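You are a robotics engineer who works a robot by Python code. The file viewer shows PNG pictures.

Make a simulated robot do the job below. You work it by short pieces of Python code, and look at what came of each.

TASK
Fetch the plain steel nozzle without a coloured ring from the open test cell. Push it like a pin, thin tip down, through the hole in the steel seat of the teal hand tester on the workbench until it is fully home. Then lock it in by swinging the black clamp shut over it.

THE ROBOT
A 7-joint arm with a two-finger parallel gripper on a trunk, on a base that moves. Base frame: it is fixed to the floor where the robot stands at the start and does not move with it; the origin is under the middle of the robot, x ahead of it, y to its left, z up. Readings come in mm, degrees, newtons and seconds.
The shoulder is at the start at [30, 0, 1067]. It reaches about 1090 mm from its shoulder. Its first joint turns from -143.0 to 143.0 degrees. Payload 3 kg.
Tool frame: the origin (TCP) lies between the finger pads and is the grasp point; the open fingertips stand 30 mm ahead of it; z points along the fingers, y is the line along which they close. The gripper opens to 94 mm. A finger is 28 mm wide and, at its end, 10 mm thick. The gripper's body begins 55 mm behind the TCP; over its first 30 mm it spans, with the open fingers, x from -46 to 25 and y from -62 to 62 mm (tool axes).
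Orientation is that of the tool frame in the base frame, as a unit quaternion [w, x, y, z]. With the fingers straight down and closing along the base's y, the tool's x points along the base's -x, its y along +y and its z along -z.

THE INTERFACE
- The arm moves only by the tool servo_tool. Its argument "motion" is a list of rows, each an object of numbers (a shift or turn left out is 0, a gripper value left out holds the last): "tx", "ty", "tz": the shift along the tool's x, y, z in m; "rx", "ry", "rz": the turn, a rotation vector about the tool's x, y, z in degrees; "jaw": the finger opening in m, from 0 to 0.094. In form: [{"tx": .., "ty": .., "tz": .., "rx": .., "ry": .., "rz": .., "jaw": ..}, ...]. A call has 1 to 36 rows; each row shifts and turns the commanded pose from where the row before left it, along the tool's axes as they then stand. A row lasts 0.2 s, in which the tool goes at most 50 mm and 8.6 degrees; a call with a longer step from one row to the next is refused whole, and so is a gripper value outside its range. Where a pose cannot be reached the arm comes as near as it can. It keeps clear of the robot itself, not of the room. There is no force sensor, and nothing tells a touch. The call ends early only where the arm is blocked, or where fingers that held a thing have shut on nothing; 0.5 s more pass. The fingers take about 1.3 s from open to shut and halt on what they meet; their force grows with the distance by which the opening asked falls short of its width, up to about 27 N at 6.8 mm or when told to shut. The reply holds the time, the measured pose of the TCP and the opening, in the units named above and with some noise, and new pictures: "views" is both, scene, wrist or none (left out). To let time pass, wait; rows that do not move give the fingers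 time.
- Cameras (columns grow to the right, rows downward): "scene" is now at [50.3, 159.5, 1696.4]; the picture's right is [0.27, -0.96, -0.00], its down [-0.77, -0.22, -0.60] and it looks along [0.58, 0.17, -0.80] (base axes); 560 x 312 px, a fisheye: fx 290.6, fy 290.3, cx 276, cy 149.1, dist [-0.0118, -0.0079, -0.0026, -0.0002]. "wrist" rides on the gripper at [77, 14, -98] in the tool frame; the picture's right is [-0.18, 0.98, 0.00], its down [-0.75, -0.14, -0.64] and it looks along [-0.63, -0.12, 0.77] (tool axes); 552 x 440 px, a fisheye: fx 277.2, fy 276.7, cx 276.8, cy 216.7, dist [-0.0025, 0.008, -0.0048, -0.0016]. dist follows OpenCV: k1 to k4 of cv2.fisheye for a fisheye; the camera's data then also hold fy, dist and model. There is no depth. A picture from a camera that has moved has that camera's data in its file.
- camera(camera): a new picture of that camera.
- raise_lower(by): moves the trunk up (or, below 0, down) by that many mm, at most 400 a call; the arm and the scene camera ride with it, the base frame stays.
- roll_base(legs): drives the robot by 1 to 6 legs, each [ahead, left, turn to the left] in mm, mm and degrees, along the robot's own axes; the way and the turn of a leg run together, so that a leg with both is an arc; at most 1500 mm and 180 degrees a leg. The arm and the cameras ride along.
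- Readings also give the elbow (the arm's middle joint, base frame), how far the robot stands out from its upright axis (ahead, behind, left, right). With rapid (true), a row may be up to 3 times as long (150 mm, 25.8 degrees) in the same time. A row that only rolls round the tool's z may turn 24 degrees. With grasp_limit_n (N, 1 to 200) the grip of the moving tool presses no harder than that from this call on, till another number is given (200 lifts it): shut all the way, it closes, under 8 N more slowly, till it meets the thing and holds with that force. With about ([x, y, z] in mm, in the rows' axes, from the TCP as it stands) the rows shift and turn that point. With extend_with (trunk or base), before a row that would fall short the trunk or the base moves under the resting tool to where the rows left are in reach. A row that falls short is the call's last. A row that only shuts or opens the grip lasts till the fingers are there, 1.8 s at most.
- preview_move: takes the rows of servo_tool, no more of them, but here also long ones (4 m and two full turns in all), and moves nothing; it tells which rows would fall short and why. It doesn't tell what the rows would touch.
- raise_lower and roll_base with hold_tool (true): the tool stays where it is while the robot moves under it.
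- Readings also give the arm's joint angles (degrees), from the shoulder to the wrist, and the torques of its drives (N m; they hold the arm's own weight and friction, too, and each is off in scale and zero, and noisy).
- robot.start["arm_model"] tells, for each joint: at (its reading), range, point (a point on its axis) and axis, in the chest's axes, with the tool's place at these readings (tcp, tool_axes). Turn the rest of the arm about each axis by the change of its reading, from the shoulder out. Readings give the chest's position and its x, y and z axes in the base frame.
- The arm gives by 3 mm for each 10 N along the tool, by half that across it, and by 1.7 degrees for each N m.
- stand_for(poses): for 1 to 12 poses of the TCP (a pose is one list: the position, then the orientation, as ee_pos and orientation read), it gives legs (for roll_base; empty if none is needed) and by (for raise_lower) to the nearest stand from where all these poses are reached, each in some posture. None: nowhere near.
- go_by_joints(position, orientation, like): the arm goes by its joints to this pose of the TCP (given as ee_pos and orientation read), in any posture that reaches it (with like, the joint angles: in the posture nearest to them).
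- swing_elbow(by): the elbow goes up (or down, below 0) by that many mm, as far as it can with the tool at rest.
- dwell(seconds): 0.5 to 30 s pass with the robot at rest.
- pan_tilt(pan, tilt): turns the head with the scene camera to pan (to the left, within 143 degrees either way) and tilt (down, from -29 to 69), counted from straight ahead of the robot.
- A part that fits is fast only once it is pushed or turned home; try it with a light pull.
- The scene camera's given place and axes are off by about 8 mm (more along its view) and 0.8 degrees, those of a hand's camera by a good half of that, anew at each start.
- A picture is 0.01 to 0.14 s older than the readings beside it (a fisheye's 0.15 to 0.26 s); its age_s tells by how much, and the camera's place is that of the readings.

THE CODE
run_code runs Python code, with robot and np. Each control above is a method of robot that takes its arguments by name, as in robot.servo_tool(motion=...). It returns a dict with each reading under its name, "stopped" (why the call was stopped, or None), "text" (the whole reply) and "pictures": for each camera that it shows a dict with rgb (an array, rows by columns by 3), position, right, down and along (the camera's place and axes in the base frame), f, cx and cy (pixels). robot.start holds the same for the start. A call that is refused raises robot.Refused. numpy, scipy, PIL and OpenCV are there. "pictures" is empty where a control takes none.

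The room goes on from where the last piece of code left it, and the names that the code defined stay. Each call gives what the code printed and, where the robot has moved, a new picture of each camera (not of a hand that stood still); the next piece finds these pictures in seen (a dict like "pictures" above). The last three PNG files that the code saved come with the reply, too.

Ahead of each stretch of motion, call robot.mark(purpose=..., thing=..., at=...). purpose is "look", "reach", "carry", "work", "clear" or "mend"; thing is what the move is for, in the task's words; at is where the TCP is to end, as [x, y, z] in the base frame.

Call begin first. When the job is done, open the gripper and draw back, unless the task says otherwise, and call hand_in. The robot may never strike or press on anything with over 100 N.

Request:
begin()

```text
The code runs in /workdir/runs/start0.
time_s: 0.0
ee_pos: [373.5, -353.6, 1127.4]
orientation: [0.0, 0.0, 1.0, 0.001]
opening: 94.1
joint angles: [43.1, 9.4, 3.1, 23.6, -6.4, 19.1, -42.6]
joint torques: [-1.69, -16.01, -0.88, -3.01, -0.08, -0.07, -0.14]
elbow: [242.8, -231.8, 1511.0]
trunk travel left (down, up): [-159.0, 231.0]
robot x, y, heading: [-2.8, -3.0, -0.1]
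stands out: [441.0, 265.0, 242.0, 421.0]
chest position: [2.1, -1.3, 1150.3]
chest axes: [[1.0, 0.0, -0.0016], [0.0, 1.0, 0.0016], [0.0016, -0.0016, 1.0]]
head pan, tilt: [15.9, 52.8]
at 0 s; pictures: scene, wrist
```

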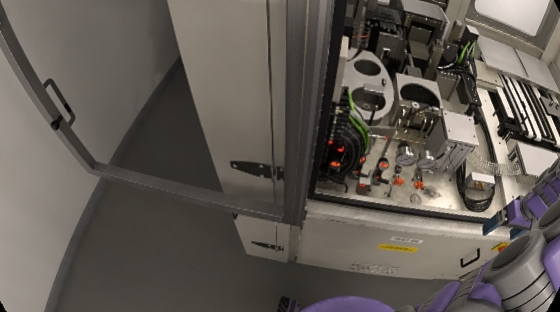

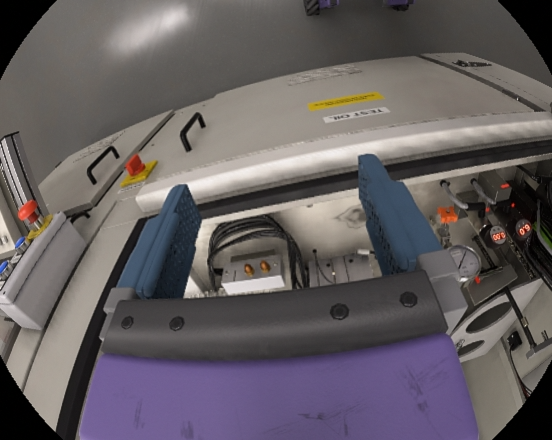

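```python
import json
from PIL import Image
s=robot.start
for k,v in s.items():
    if k!='pictures': print(k, v)
for k,p in s['pictures'].items():
    print(k,{a:b for a,b in p.items() if a!='rgb'})
def up(p,name,box=None,k=3):
    im=Image.fromarray(np.asarray(p['rgb']).astype(np.uint8))
    if box: im=im.crop(box)
    im=im.resize((int(im.width*k),int(im.height*k)),Image.BICUBIC); im.save(name)
up(s['pictures']['scene'],'a.png',k=3)
up(s['pictures']['scene'],'b.png',box=(320,110,500,230),k=8)
```

```text
stopped None
text time_s: 0.0
ee_pos: [373.5, -353.6, 1127.4]
orientation: [0.0, 0.0, 1.0, 0.001]
opening: 94.1
joint angles: [43.1, 9.4, 3.1, 23.6, -6.4, 19.1, -42.6]
joint torques: [-1.69, -16.01, -0.88, -3.01, -0.08, -0.07, -0.14]
elbow: [242.8, -231.8, 1511.0]
trunk travel left (down, up): [-159.0, 231.0]
robot x, y, heading: [-2.8, -3.0, -0.1]
stands out: [441.0, 265.0, 242.0, 421.0]
chest position: [2.1, -1.3, 1150.3]
chest axes: [[1.0, 0.0, -0.0016], [0.0, 1.0, 0.0016], [0.0016, -0.0016, 1.0]]
head pan, tilt: [15.9, 52.8]
time_s 0.0
ee_pos [373.5, -353.6, 1127.4]
orientation [0.0, 0.0, 1.0, 0.001]
opening 94.1
joint angles [43.1, 9.4, 3.1, 23.6, -6.4, 19.1, -42.6]
joint torques [-1.69, -16.01, -0.88, -3.01, -0.08, -0.07, -0.14]
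elbow [242.8, -231.8, 1511.0]
trunk travel left (down, up) [-159.0, 231.0]
robot x, y, heading [-2.8, -3.0, -0.1]
stands out [441.0, 265.0, 242.0, 421.0]
chest position [2.1, -1.3, 1150.3]
chest axes [[1.0, 0.0, -0.0016], [0.0, 1.0, 0.0016], [0.0016, -0.0016, 1.0]]
head pan, tilt [15.9, 52.8]
arm_model {'at': [43.14, 9.38, 3.06, 23.62, -6.4, 19.11, -42.56], 'range': [[-141.0, 141.0], [-24.0, 37.0], [-36.0, 36.0], [-17.0, 37.0], [-164.0, 164.0], [-39.0, 39.0], [-172.0, 172.0]], 'point': [[28.3, 1.7, -84.1], [52.0, -20.6, 132.8], [96.3, -67.0, 253.1], [241.0, -231.7, 361.4], [283.4, -270.6, 324.8], [369.0, -349.3, 174.3], [369.1, -349.4, 114.3]], 'axis': [[0.0016, -0.0016, -1.0], [2.0513, 2.1891, -0.0002], [1.2883, -1.2073, -0.9396], [2.8657, 2.7652, 0.3761], [0.6212, -0.5708, -0.5369], [2.0296, 2.2092, -0.0001], [0.0024, -0.0023, -1.0]], 'slides': [False, False, False, False, False, False, False], 'tcp': [369.5, -349.8, -20.7], 'tool_axes': [[-1.0, 0.0003, -0.0024], [0.0003, 1.0, -0.0023], [0.0024, -0.0023, -1.0]]}
scene {'position': array([  50.3,  159.5, 1696.4]), 'right': array([ 0.2745, -0.9616, -0.002 ]), 'down': array([-0.7666, -0.2176, -0.6041]), 'along': array([ 0.5805,  0.1673, -0.7969]), 'f': 290.6, 'cx': 276.0, 'cy': 149.1, 'fy': 290.3, 'dist': array([-0.0118, -0.0079, -0.0026, -0.0002]), 'model': 'fisheye', 'age_s': 0.22}
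wrist {'position': array([ 296.6, -340.6, 1224.3]), 'right': array([1.863e-01, 9.826e-01, 4.000e-04]), 'down': array([ 0.7543, -0.1432,  0.6408]), 'along': array([ 0.6296, -0.119 , -0.7678]), 'f': 277.2, 'cx': 276.8, 'cy': 216.7, 'fy': 276.7, 'dist': array([-0.0025,  0.008 , -0.0048, -0.0016]), 'model': 'fisheye', 'age_s': 0.221}
at 0 s; pictures: a.png, b.png
```

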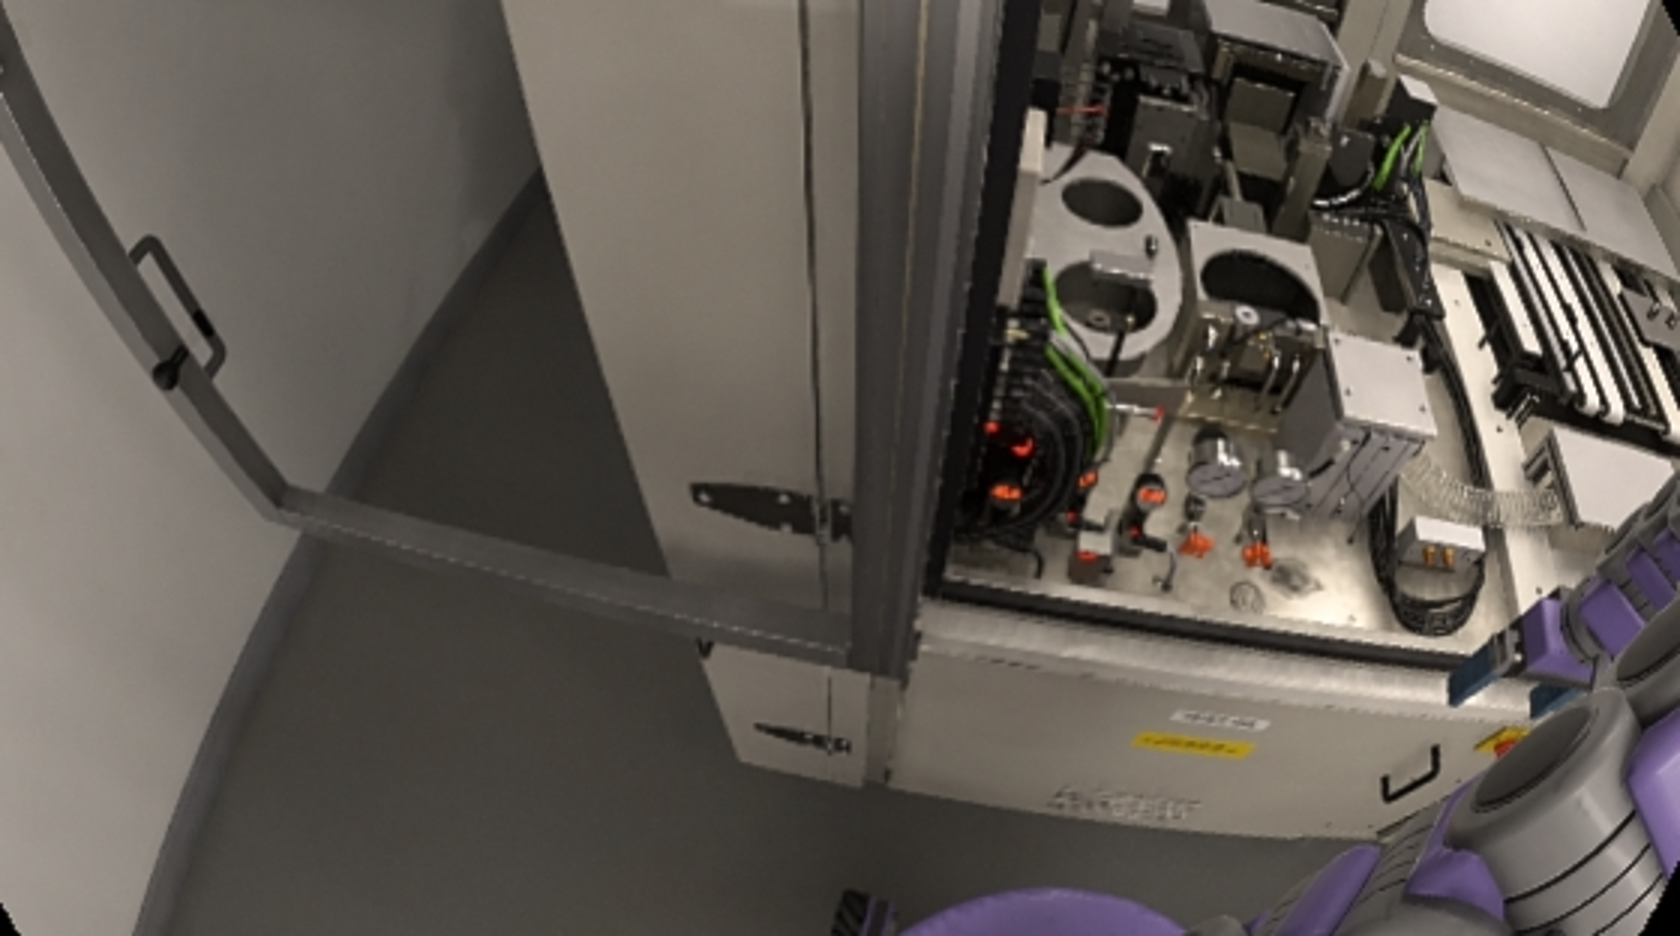

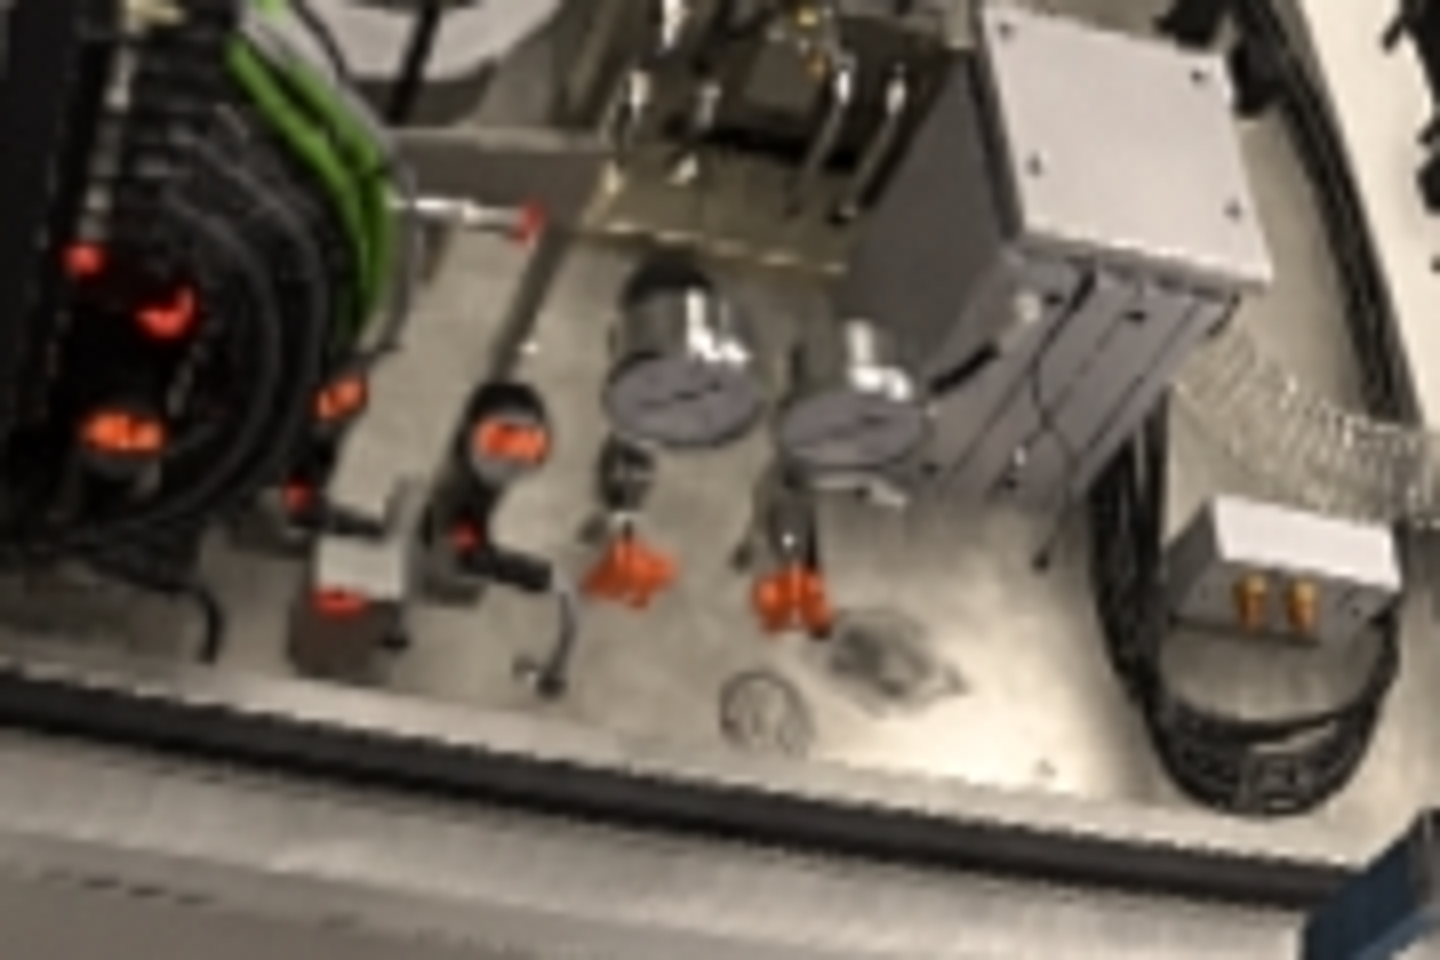

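```python
robot.mark(purpose="look", thing="plain steel nozzle in the test cell", at=[373.5,-353.6,1127.4])
P={}
P['s0']=s['pictures']['scene'];P['w0']=s['pictures']['wrist']
r=robot.pan_tilt(pan=-22,tilt=38)
print(r['text'])
P['s1']=r['pictures']['scene']
up(P['s1'],'a.png',k=3)
```

```text
time_s: 1.4
ee_pos: [373.6, -353.7, 1127.6]
orientation: [0.0, 0.0, 1.0, 0.001]
opening: 94.1
joint angles: [43.1, 9.4, 3.1, 23.6, -6.4, 19.2, -42.6]
joint torques: [-1.66, -16.68, -0.85, -3.04, -0.08, -0.01, -0.14]
elbow: [243.4, -233.4, 1513.3]
trunk travel left (down, up): [-159.0, 231.0]
robot x, y, heading: [-2.8, -3.0, -0.1]
stands out: [441.0, 265.0, 235.0, 421.0]
chest position: [2.1, -1.4, 1150.3]
chest axes: [[1.0, 0.0, -0.0016], [0.0, 1.0, 0.0016], [0.0016, -0.0016, 1.0]]
head pan, tilt: [-21.9, 38.1]
at 1 s; pictures: scene, wrist, a.png
```

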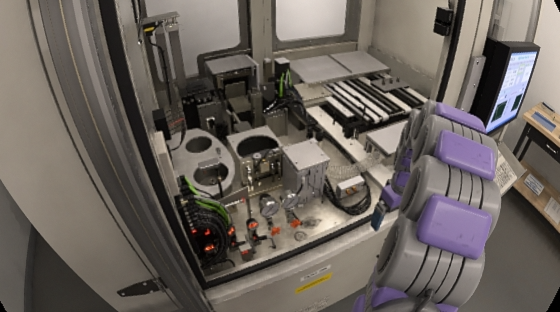

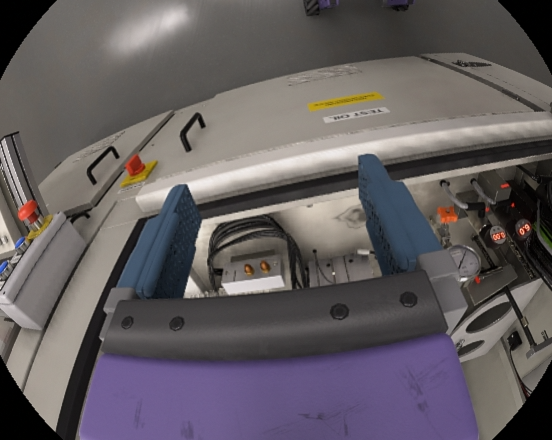

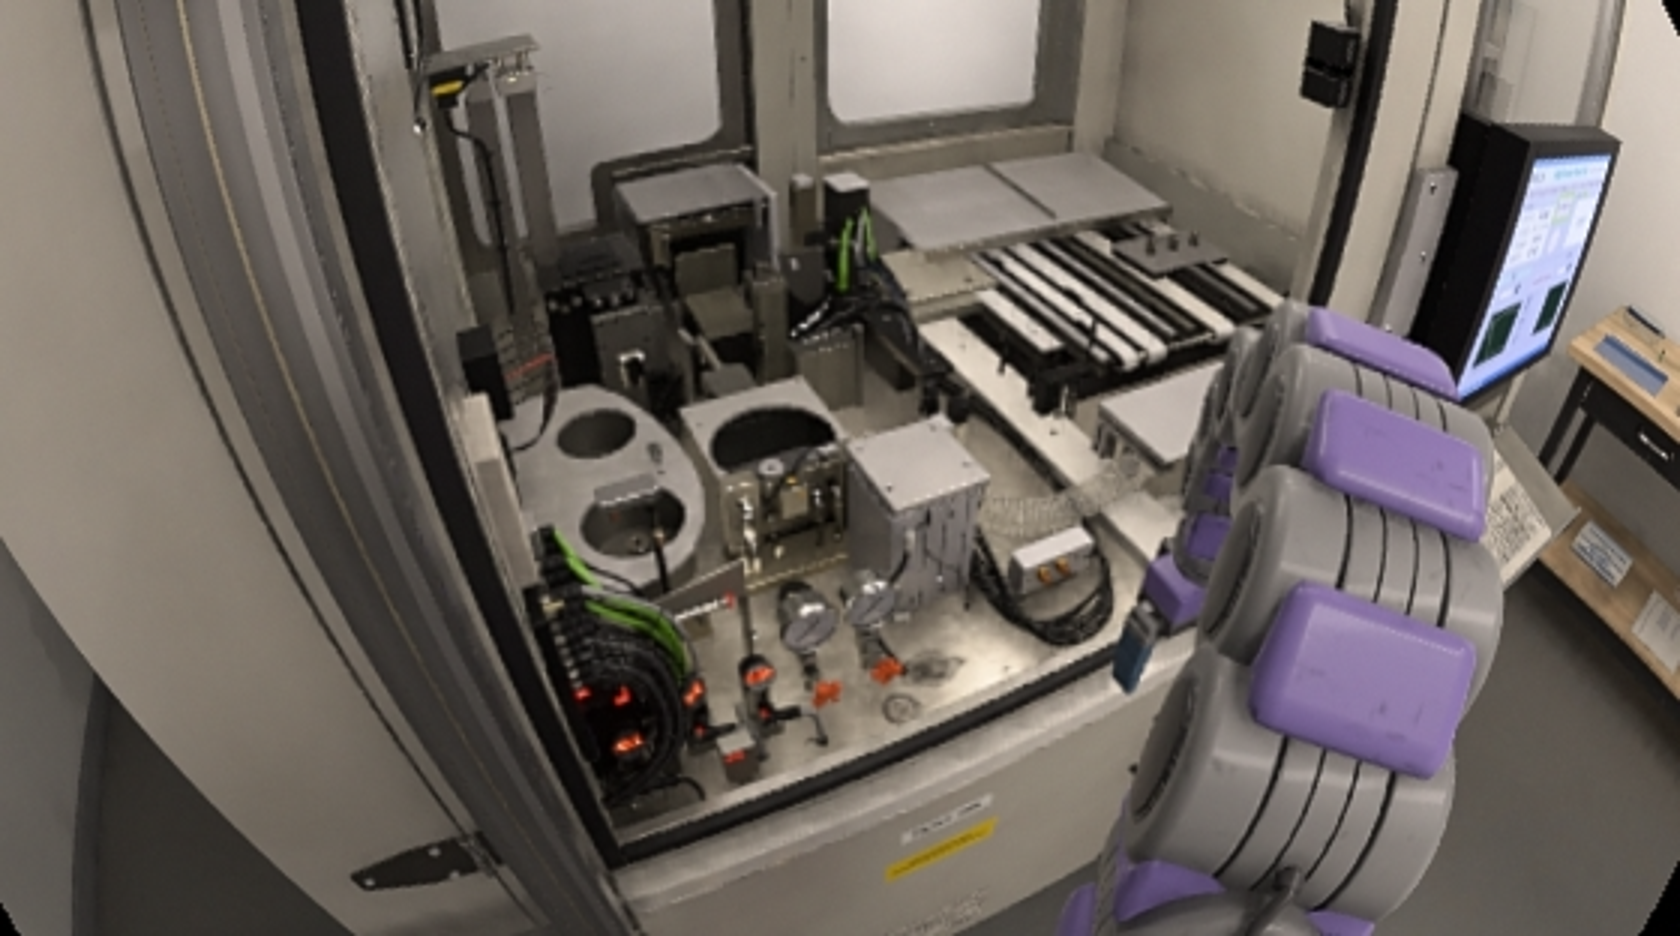

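```python
def avgpic(cam,n=6):
    ps=[robot.camera(camera=cam)['pictures'][cam] for i in range(n)]
    p=dict(ps[-1]); p['rgb']=np.mean([q['rgb'].astype(float) for q in ps],0)
    for k in ('position','right','down','along'): p[k]=np.mean([q[k] for q in ps],0)
    return p
P['s1']=avgpic('scene',8)
up(P['s1'],'b.png',box=(340,55,440,115),k=14)
robot.mark(purpose="look", thing="teal hand tester on the workbench", at=[373.5,-353.6,1127.4])
r=robot.pan_tilt(pan=-85,tilt=25)
P['s2']=avgpic('scene',4)
print({a:b for a,b in P['s2'].items() if a!='rgb'})
up(P['s2'],'a.png',k=3)
```

```text
{'position': array([ -18.6,   35.9, 1741.5]), 'right': array([-0.9963, -0.0859,  0.0014]), 'down': array([-0.0376,  0.4217, -0.906 ]), 'along': array([ 0.0772, -0.9027, -0.4234]), 'f': 290.6, 'cx': 276.0, 'cy': 149.1, 'fy': 290.3, 'dist': array([-0.0118, -0.0079, -0.0026, -0.0002]), 'model': 'fisheye', 'age_s': 0.202}
at 3 s; pictures: scene, wrist, b.png, a.png
```

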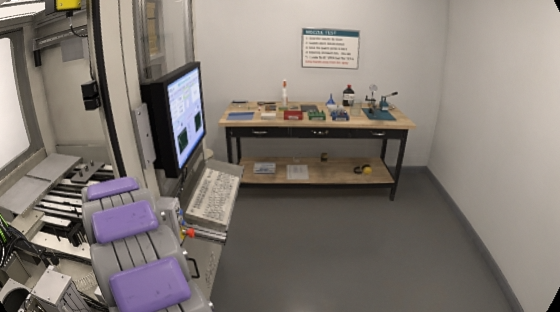

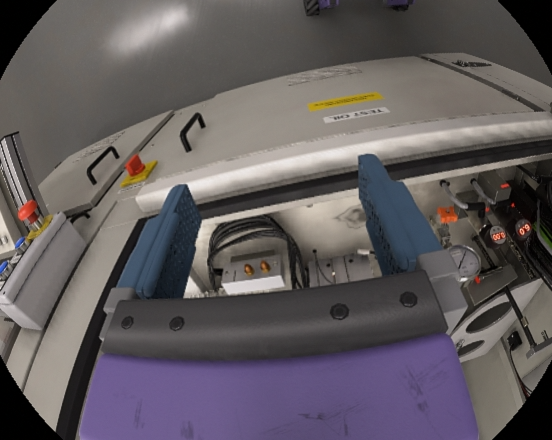

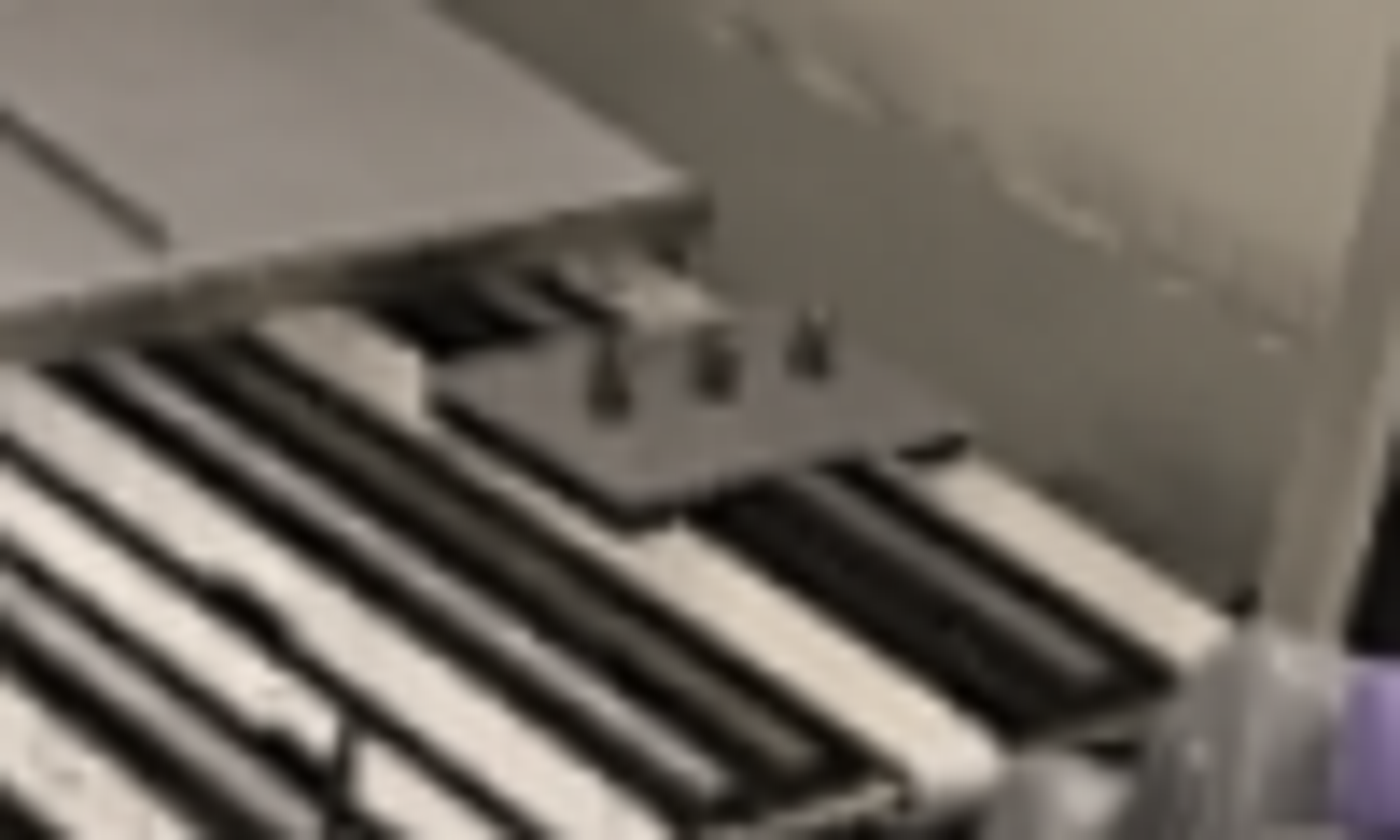

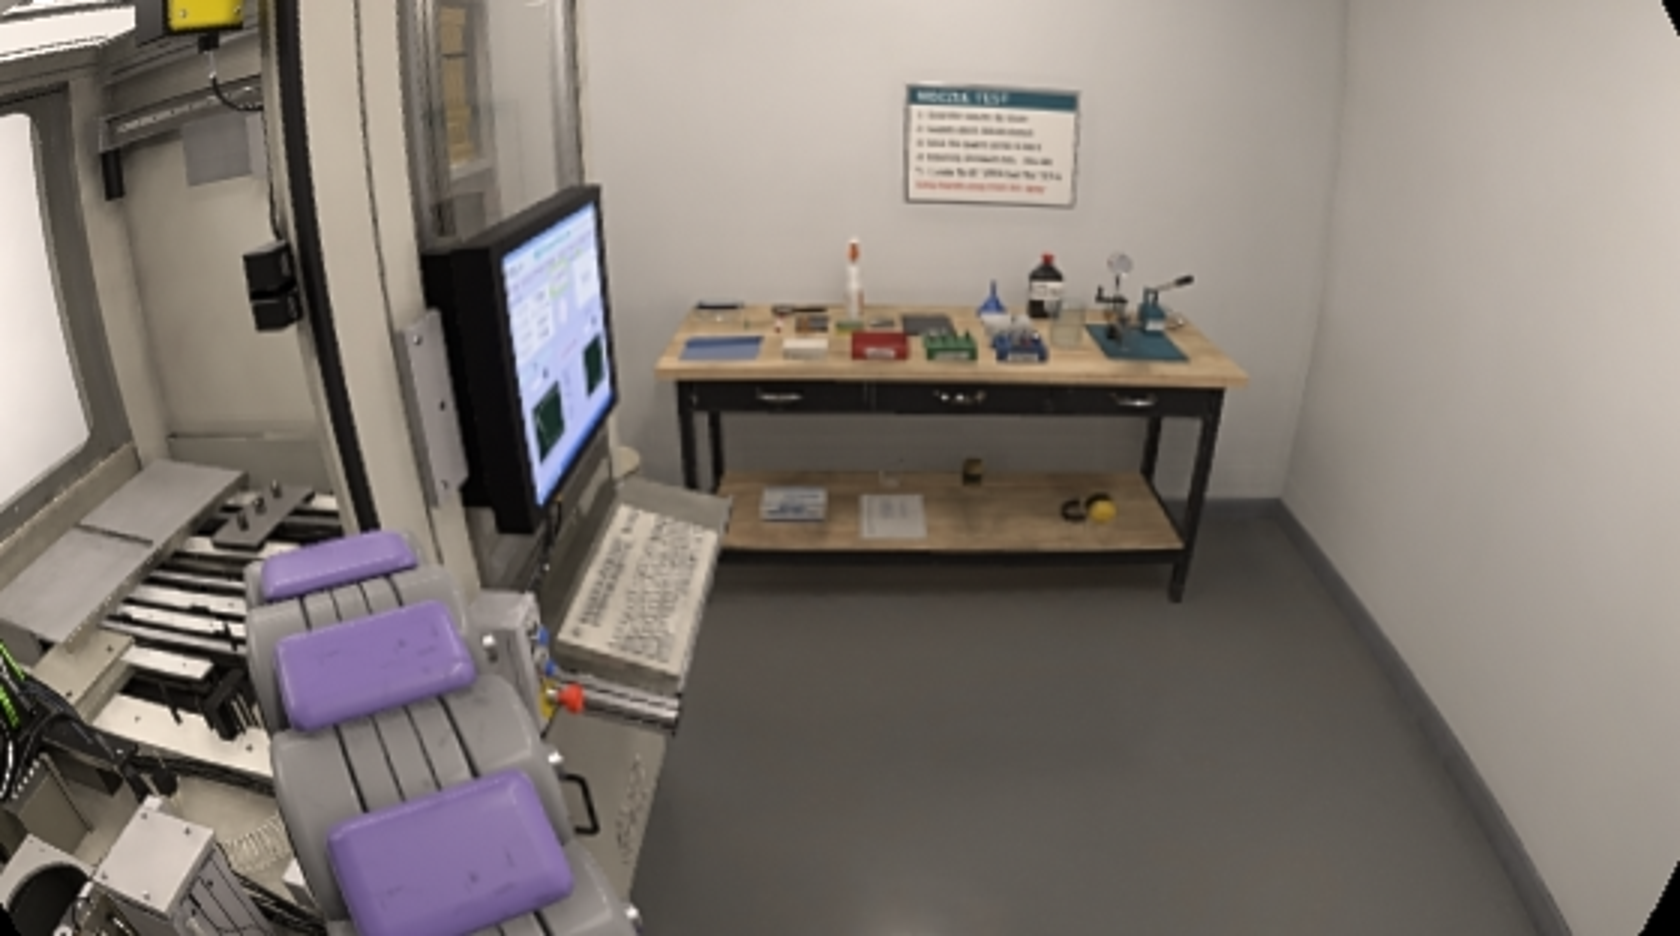

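```python
import cv2
from scipy.spatial.transform import Rotation as Rot
np.set_printoptions(precision=2,suppress=True,linewidth=150)
def KD(p): return np.array([[p['f'],0,p['cx']],[0,p['fy'],p['cy']],[0,0,1.]]),np.array(p['dist'],float).reshape(4,1)
def Rc(p):
    M=np.stack([p['right'],p['down'],p['along']],1); u,_,vt=np.linalg.svd(M); return u@vt
def ray(p,uv):
    x=(uv[0]-p['cx'])/p['f']; y=(uv[1]-p['cy'])/p['fy']; td=np.hypot(x,y); k=p['dist']; t=td
    for i in range(20):
        t=t-(t*(1+k[0]*t**2+k[1]*t**4+k[2]*t**6+k[3]*t**8)-td)/(1+3*k[0]*t**2+5*k[1]*t**4+7*k[2]*t**6+9*k[3]*t**8)
    v=np.array([np.sin(t)*x/max(td,1e-9),np.sin(t)*y/max(td,1e-9),np.cos(t)])
    return np.array(p['position'],float),Rc(p)@v
def proj(p,X):
    X=np.atleast_2d(X); v=(X-p['position'])@Rc(p); r=np.hypot(v[:,0],v[:,1]); t=np.arctan2(r,v[:,2]); k=p['dist']
    td=t*(1+k[0]*t**2+k[1]*t**4+k[2]*t**6+k[3]*t**8)
    o=np.stack([p['cx']+p['f']*td*v[:,0]/np.maximum(r,1e-9),p['cy']+p['fy']*td*v[:,1]/np.maximum(r,1e-9)],1)
    return o[0] if len(o)==1 else o
def onplane(p,uv,val,ax=2):
    o,d=ray(p,uv); return o+d*(val-o[ax])/d[ax]
def tri(obs):
    A=np.zeros((3,3));b=np.zeros(3)
    for p,uv in obs:
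        o,d=ray(p,uv); M=np.eye(3)-np.outer(d,d); A+=M;b+=M@o
    X=np.linalg.solve(A,b); return X,[np.round(proj(p,X)-uv,1) for p,uv in obs]
from PIL import ImageDraw
def zoom(p,name,box,k=None,gam=1.0,pts=None,step=None,lines=None):
    x0,y0,x1,y1=[int(v) for v in box]
    if k is None: k=max(1,int(min(1500/(x1-x0),1000/(y1-y0))))
    a=np.clip(np.asarray(p['rgb'],float)/255,0,1)**gam
    H,W=a.shape[:2]
    M=np.array([[k,0,(-x0+.5)*k-.5],[0,k,(-y0+.5)*k-.5]])
    b=cv2.warpAffine(a.astype(np.float32),M,((x1-x0)*k,(y1-y0)*k),flags=cv2.INTER_CUBIC)
    im=Image.fromarray((np.clip(b,0,1)*255).astype(np.uint8)); d=ImageDraw.Draw(im)
    if step is None: step=5 if (x1-x0)<=90 else 10 if (x1-x0)<=250 else 20
    f=lambda u,v:((u-x0+.5)*k-.5,(v-y0+.5)*k-.5)
    for u in range((x0//step+1)*step,x1,step):
        X=f(u,0)[0]; d.line([X,0,X,8],fill=(255,255,0)); d.text((X-8,10),str(u),fill=(255,255,0))
    for v in range((y0//step+1)*step,y1,step):
        Y=f(0,v)[1]; d.line([0,Y,8,Y],fill=(255,255,0)); d.text((10,Y-5),str(v),fill=(255,255,0))
    if pts is not None:
        for q in np.atleast_2d(pts):
            X,Y=f(*q); d.ellipse([X-2,Y-2,X+2,Y+2],fill=(255,0,0))
    if lines is not None:
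        for L in lines: d.line([f(*q) for q in L],fill=(0,255,0),width=1)
    im.save(name); print(name,'u=%g+X/%d, v=%g+Y/%d'%(x0-.5,k,y0-.5,k))
zoom(P['s2'],'a.png',(290,70,420,140))
zoom(P['s2'],'b.png',(40,140,140,200),gam=.7)
zoom(P['s1'],'c.png',(160,100,340,220),gam=.8)
```

```text
a.png u=289.5+X/11, v=69.5+Y/11
b.png u=39.5+X/15, v=139.5+Y/15
c.png u=159.5+X/8, v=99.5+Y/8
at 3 s; pictures: a.png, b.png, c.png
```

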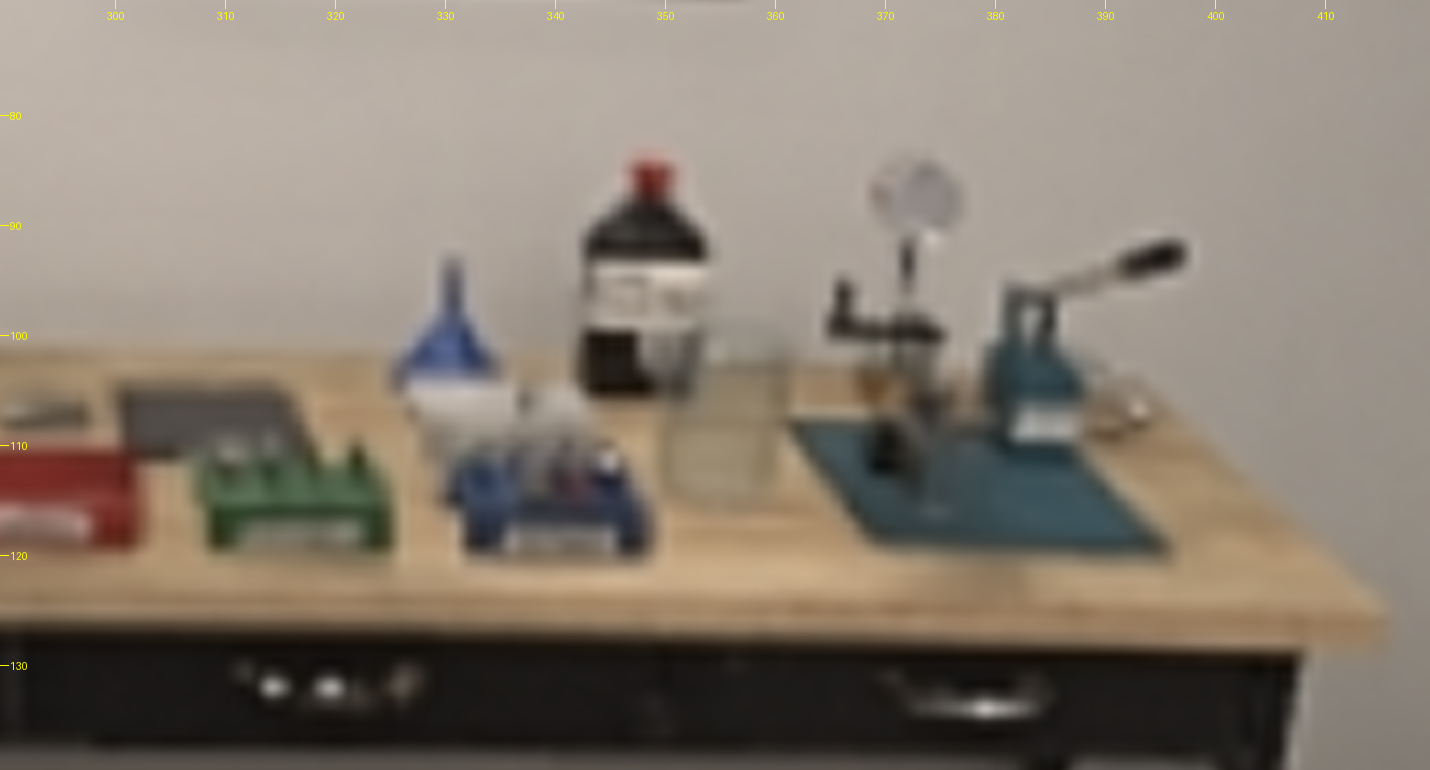

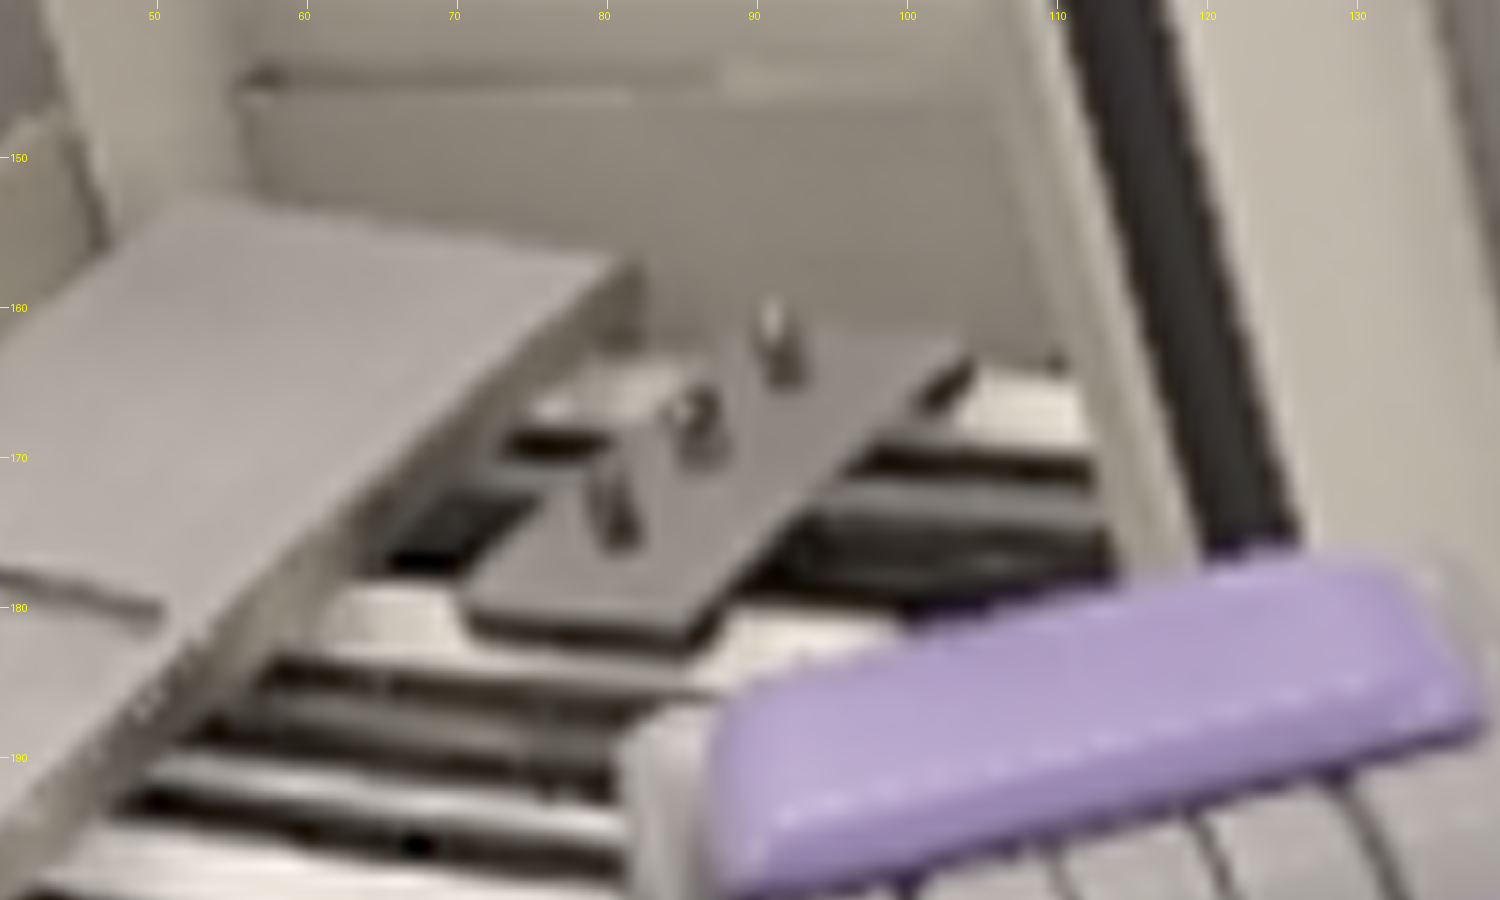

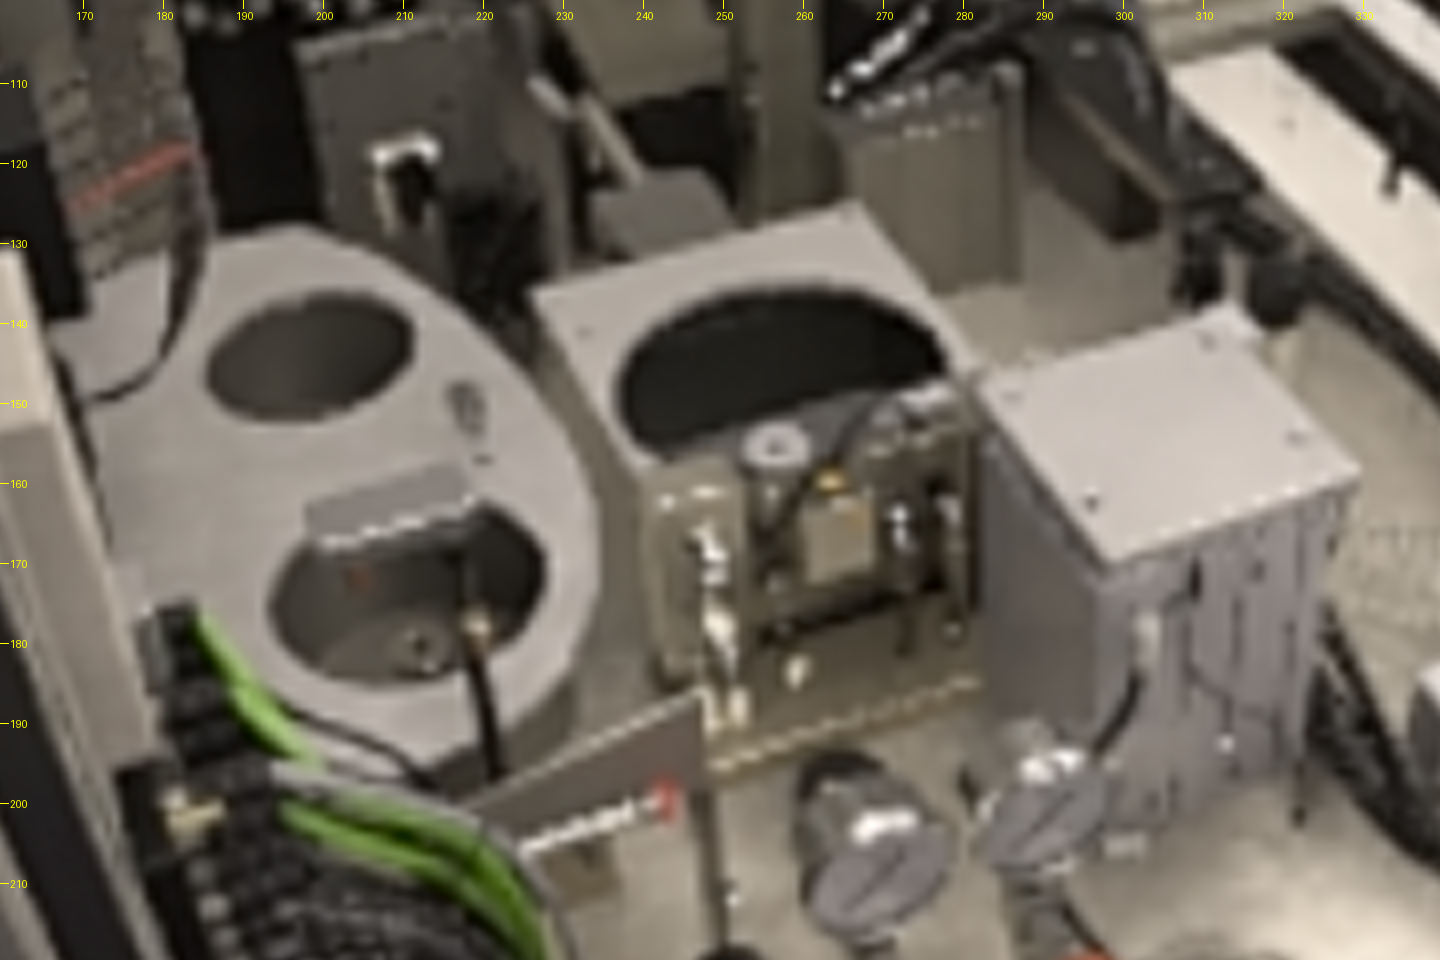

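```python
zoom(P['s0'],'a.png',(345,45,445,125),gam=.9)
zoom(P['s1'],'b.png',(185,130,245,190),gam=.8)
zoom(P['w0'],'c.png',(430,150,552,400),gam=.7)
for k in ('s0','s1','s2'): print(k,P[k]['position'])
```

```text
a.png u=344.5+X/12, v=44.5+Y/12
b.png u=184.5+X/16, v=129.5+Y/16
c.png u=429.5+X/4, v=149.5+Y/4
s0 [  50.3  159.5 1696.4]
s1 [  60.4  101.9 1718.9]
s2 [ -18.6   35.9 1741.5]
at 3 s; pictures: a.png, b.png, c.png
```

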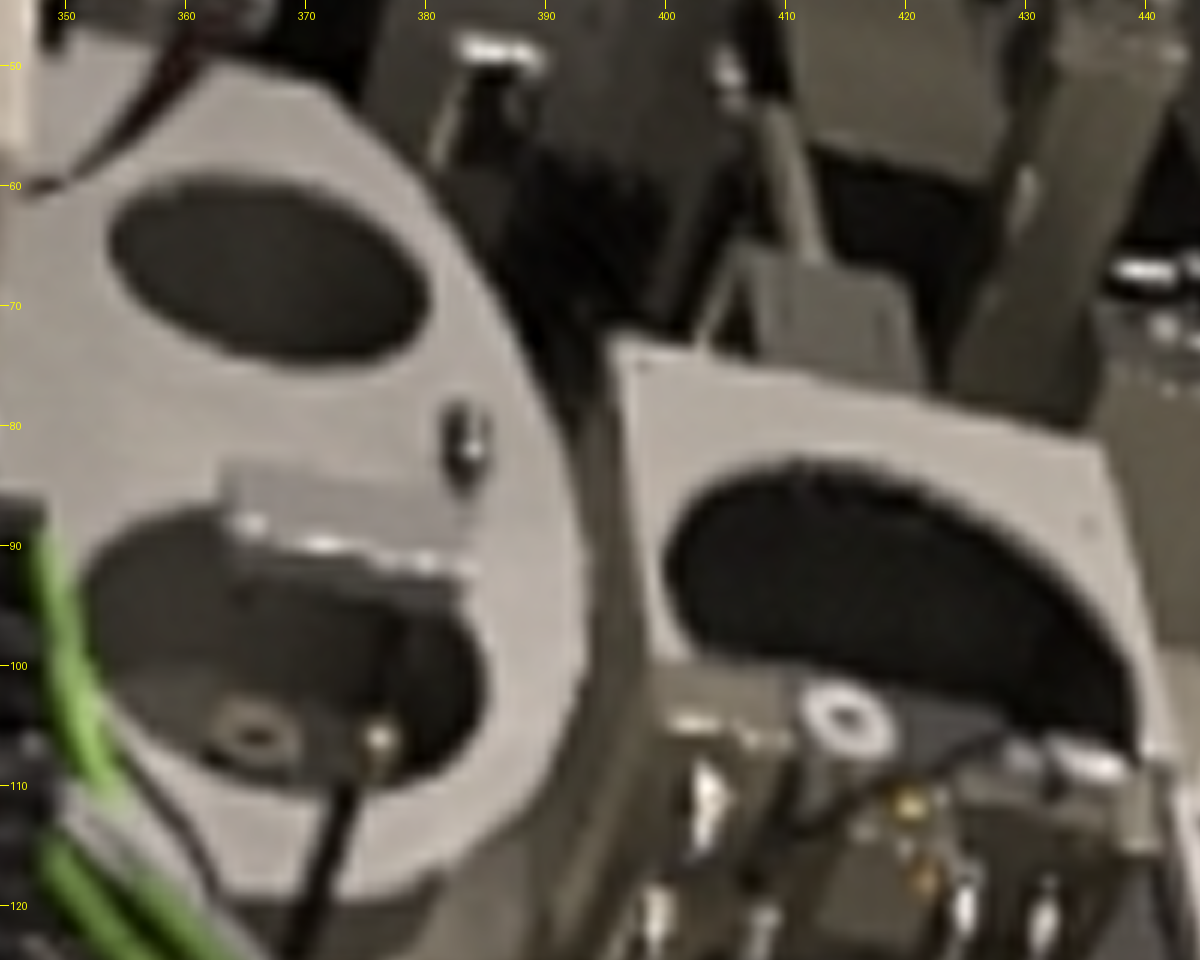

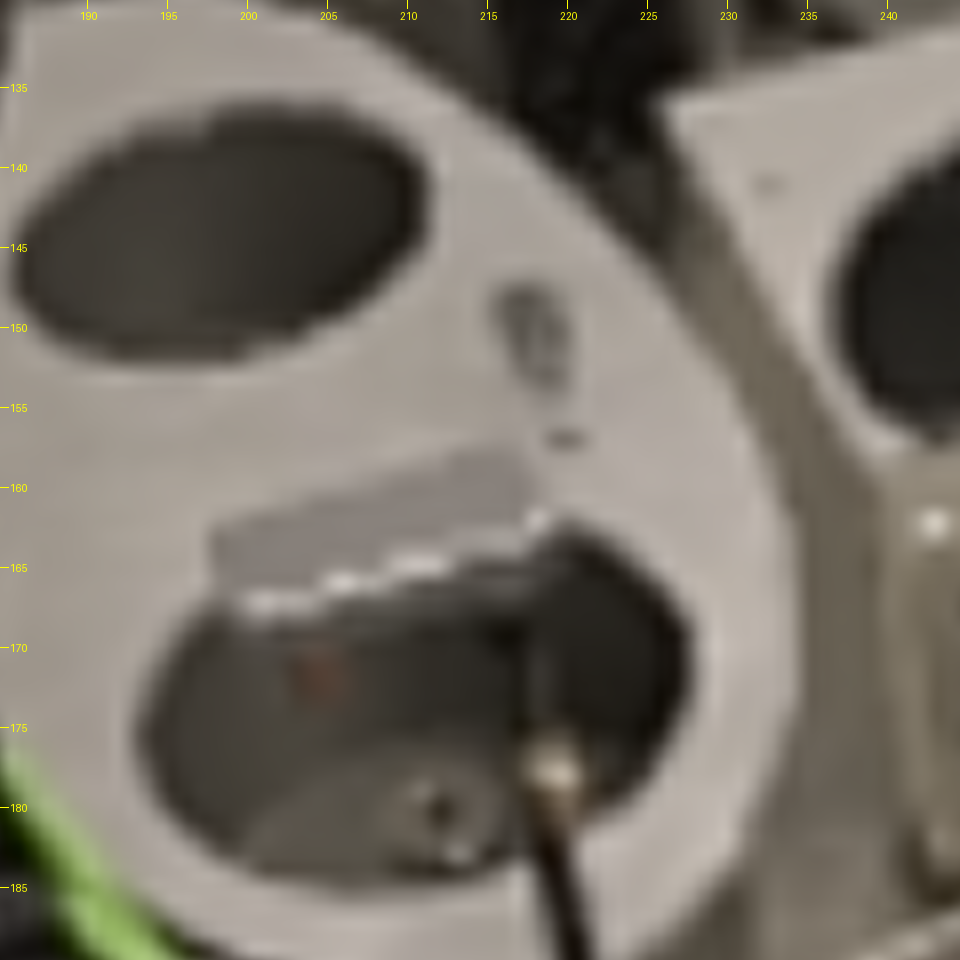

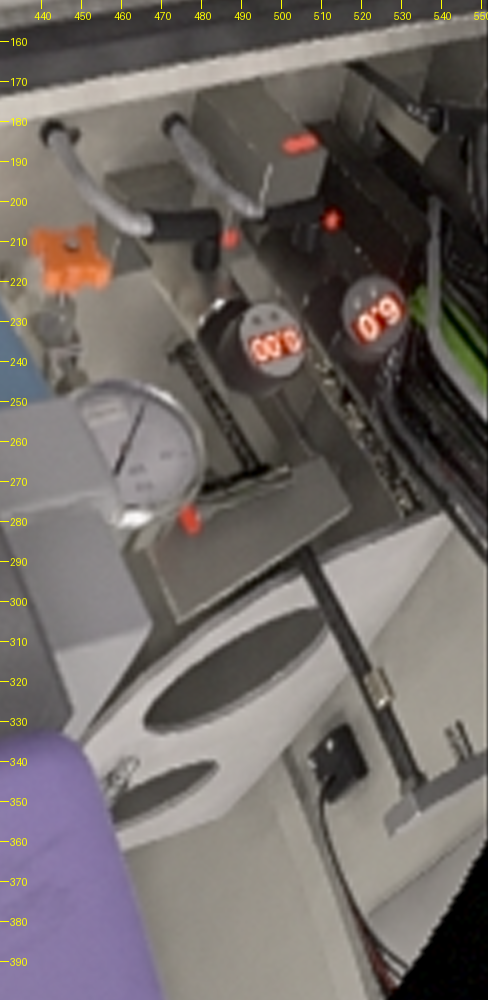

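```python
P['w0']=avgpic('wrist',10)
zoom(P['w0'],'a.png',(440,315,500,365),gam=1.0)
X,e=tri([(P['s0'],(383.2,81)),(P['s1'],(218,150.3)),(P['w0'],(459.5,344))]);print(X,e)
X2,e=tri([(P['s1'],(390.5,83)),(P['s2'],(86.5,170))]);print(X2,e)
zoom(P['w0'],'b.png',(0,0,552,440),k=2,gam=.8)
```

```text
a.png u=439.5+X/20, v=314.5+Y/20
[ 958.77   -7.62 1023.19] [array([0.5, 1.8]), array([-1.8,  0.4]), array([-1.1,  2.7])]
[ 1433.69 -1338.54   887.35] [array([0.1, 1.1]), array([-0.6, -1. ])]
b.png u=-0.5+X/2, v=-0.5+Y/2
at 3 s; pictures: a.png, b.png
```

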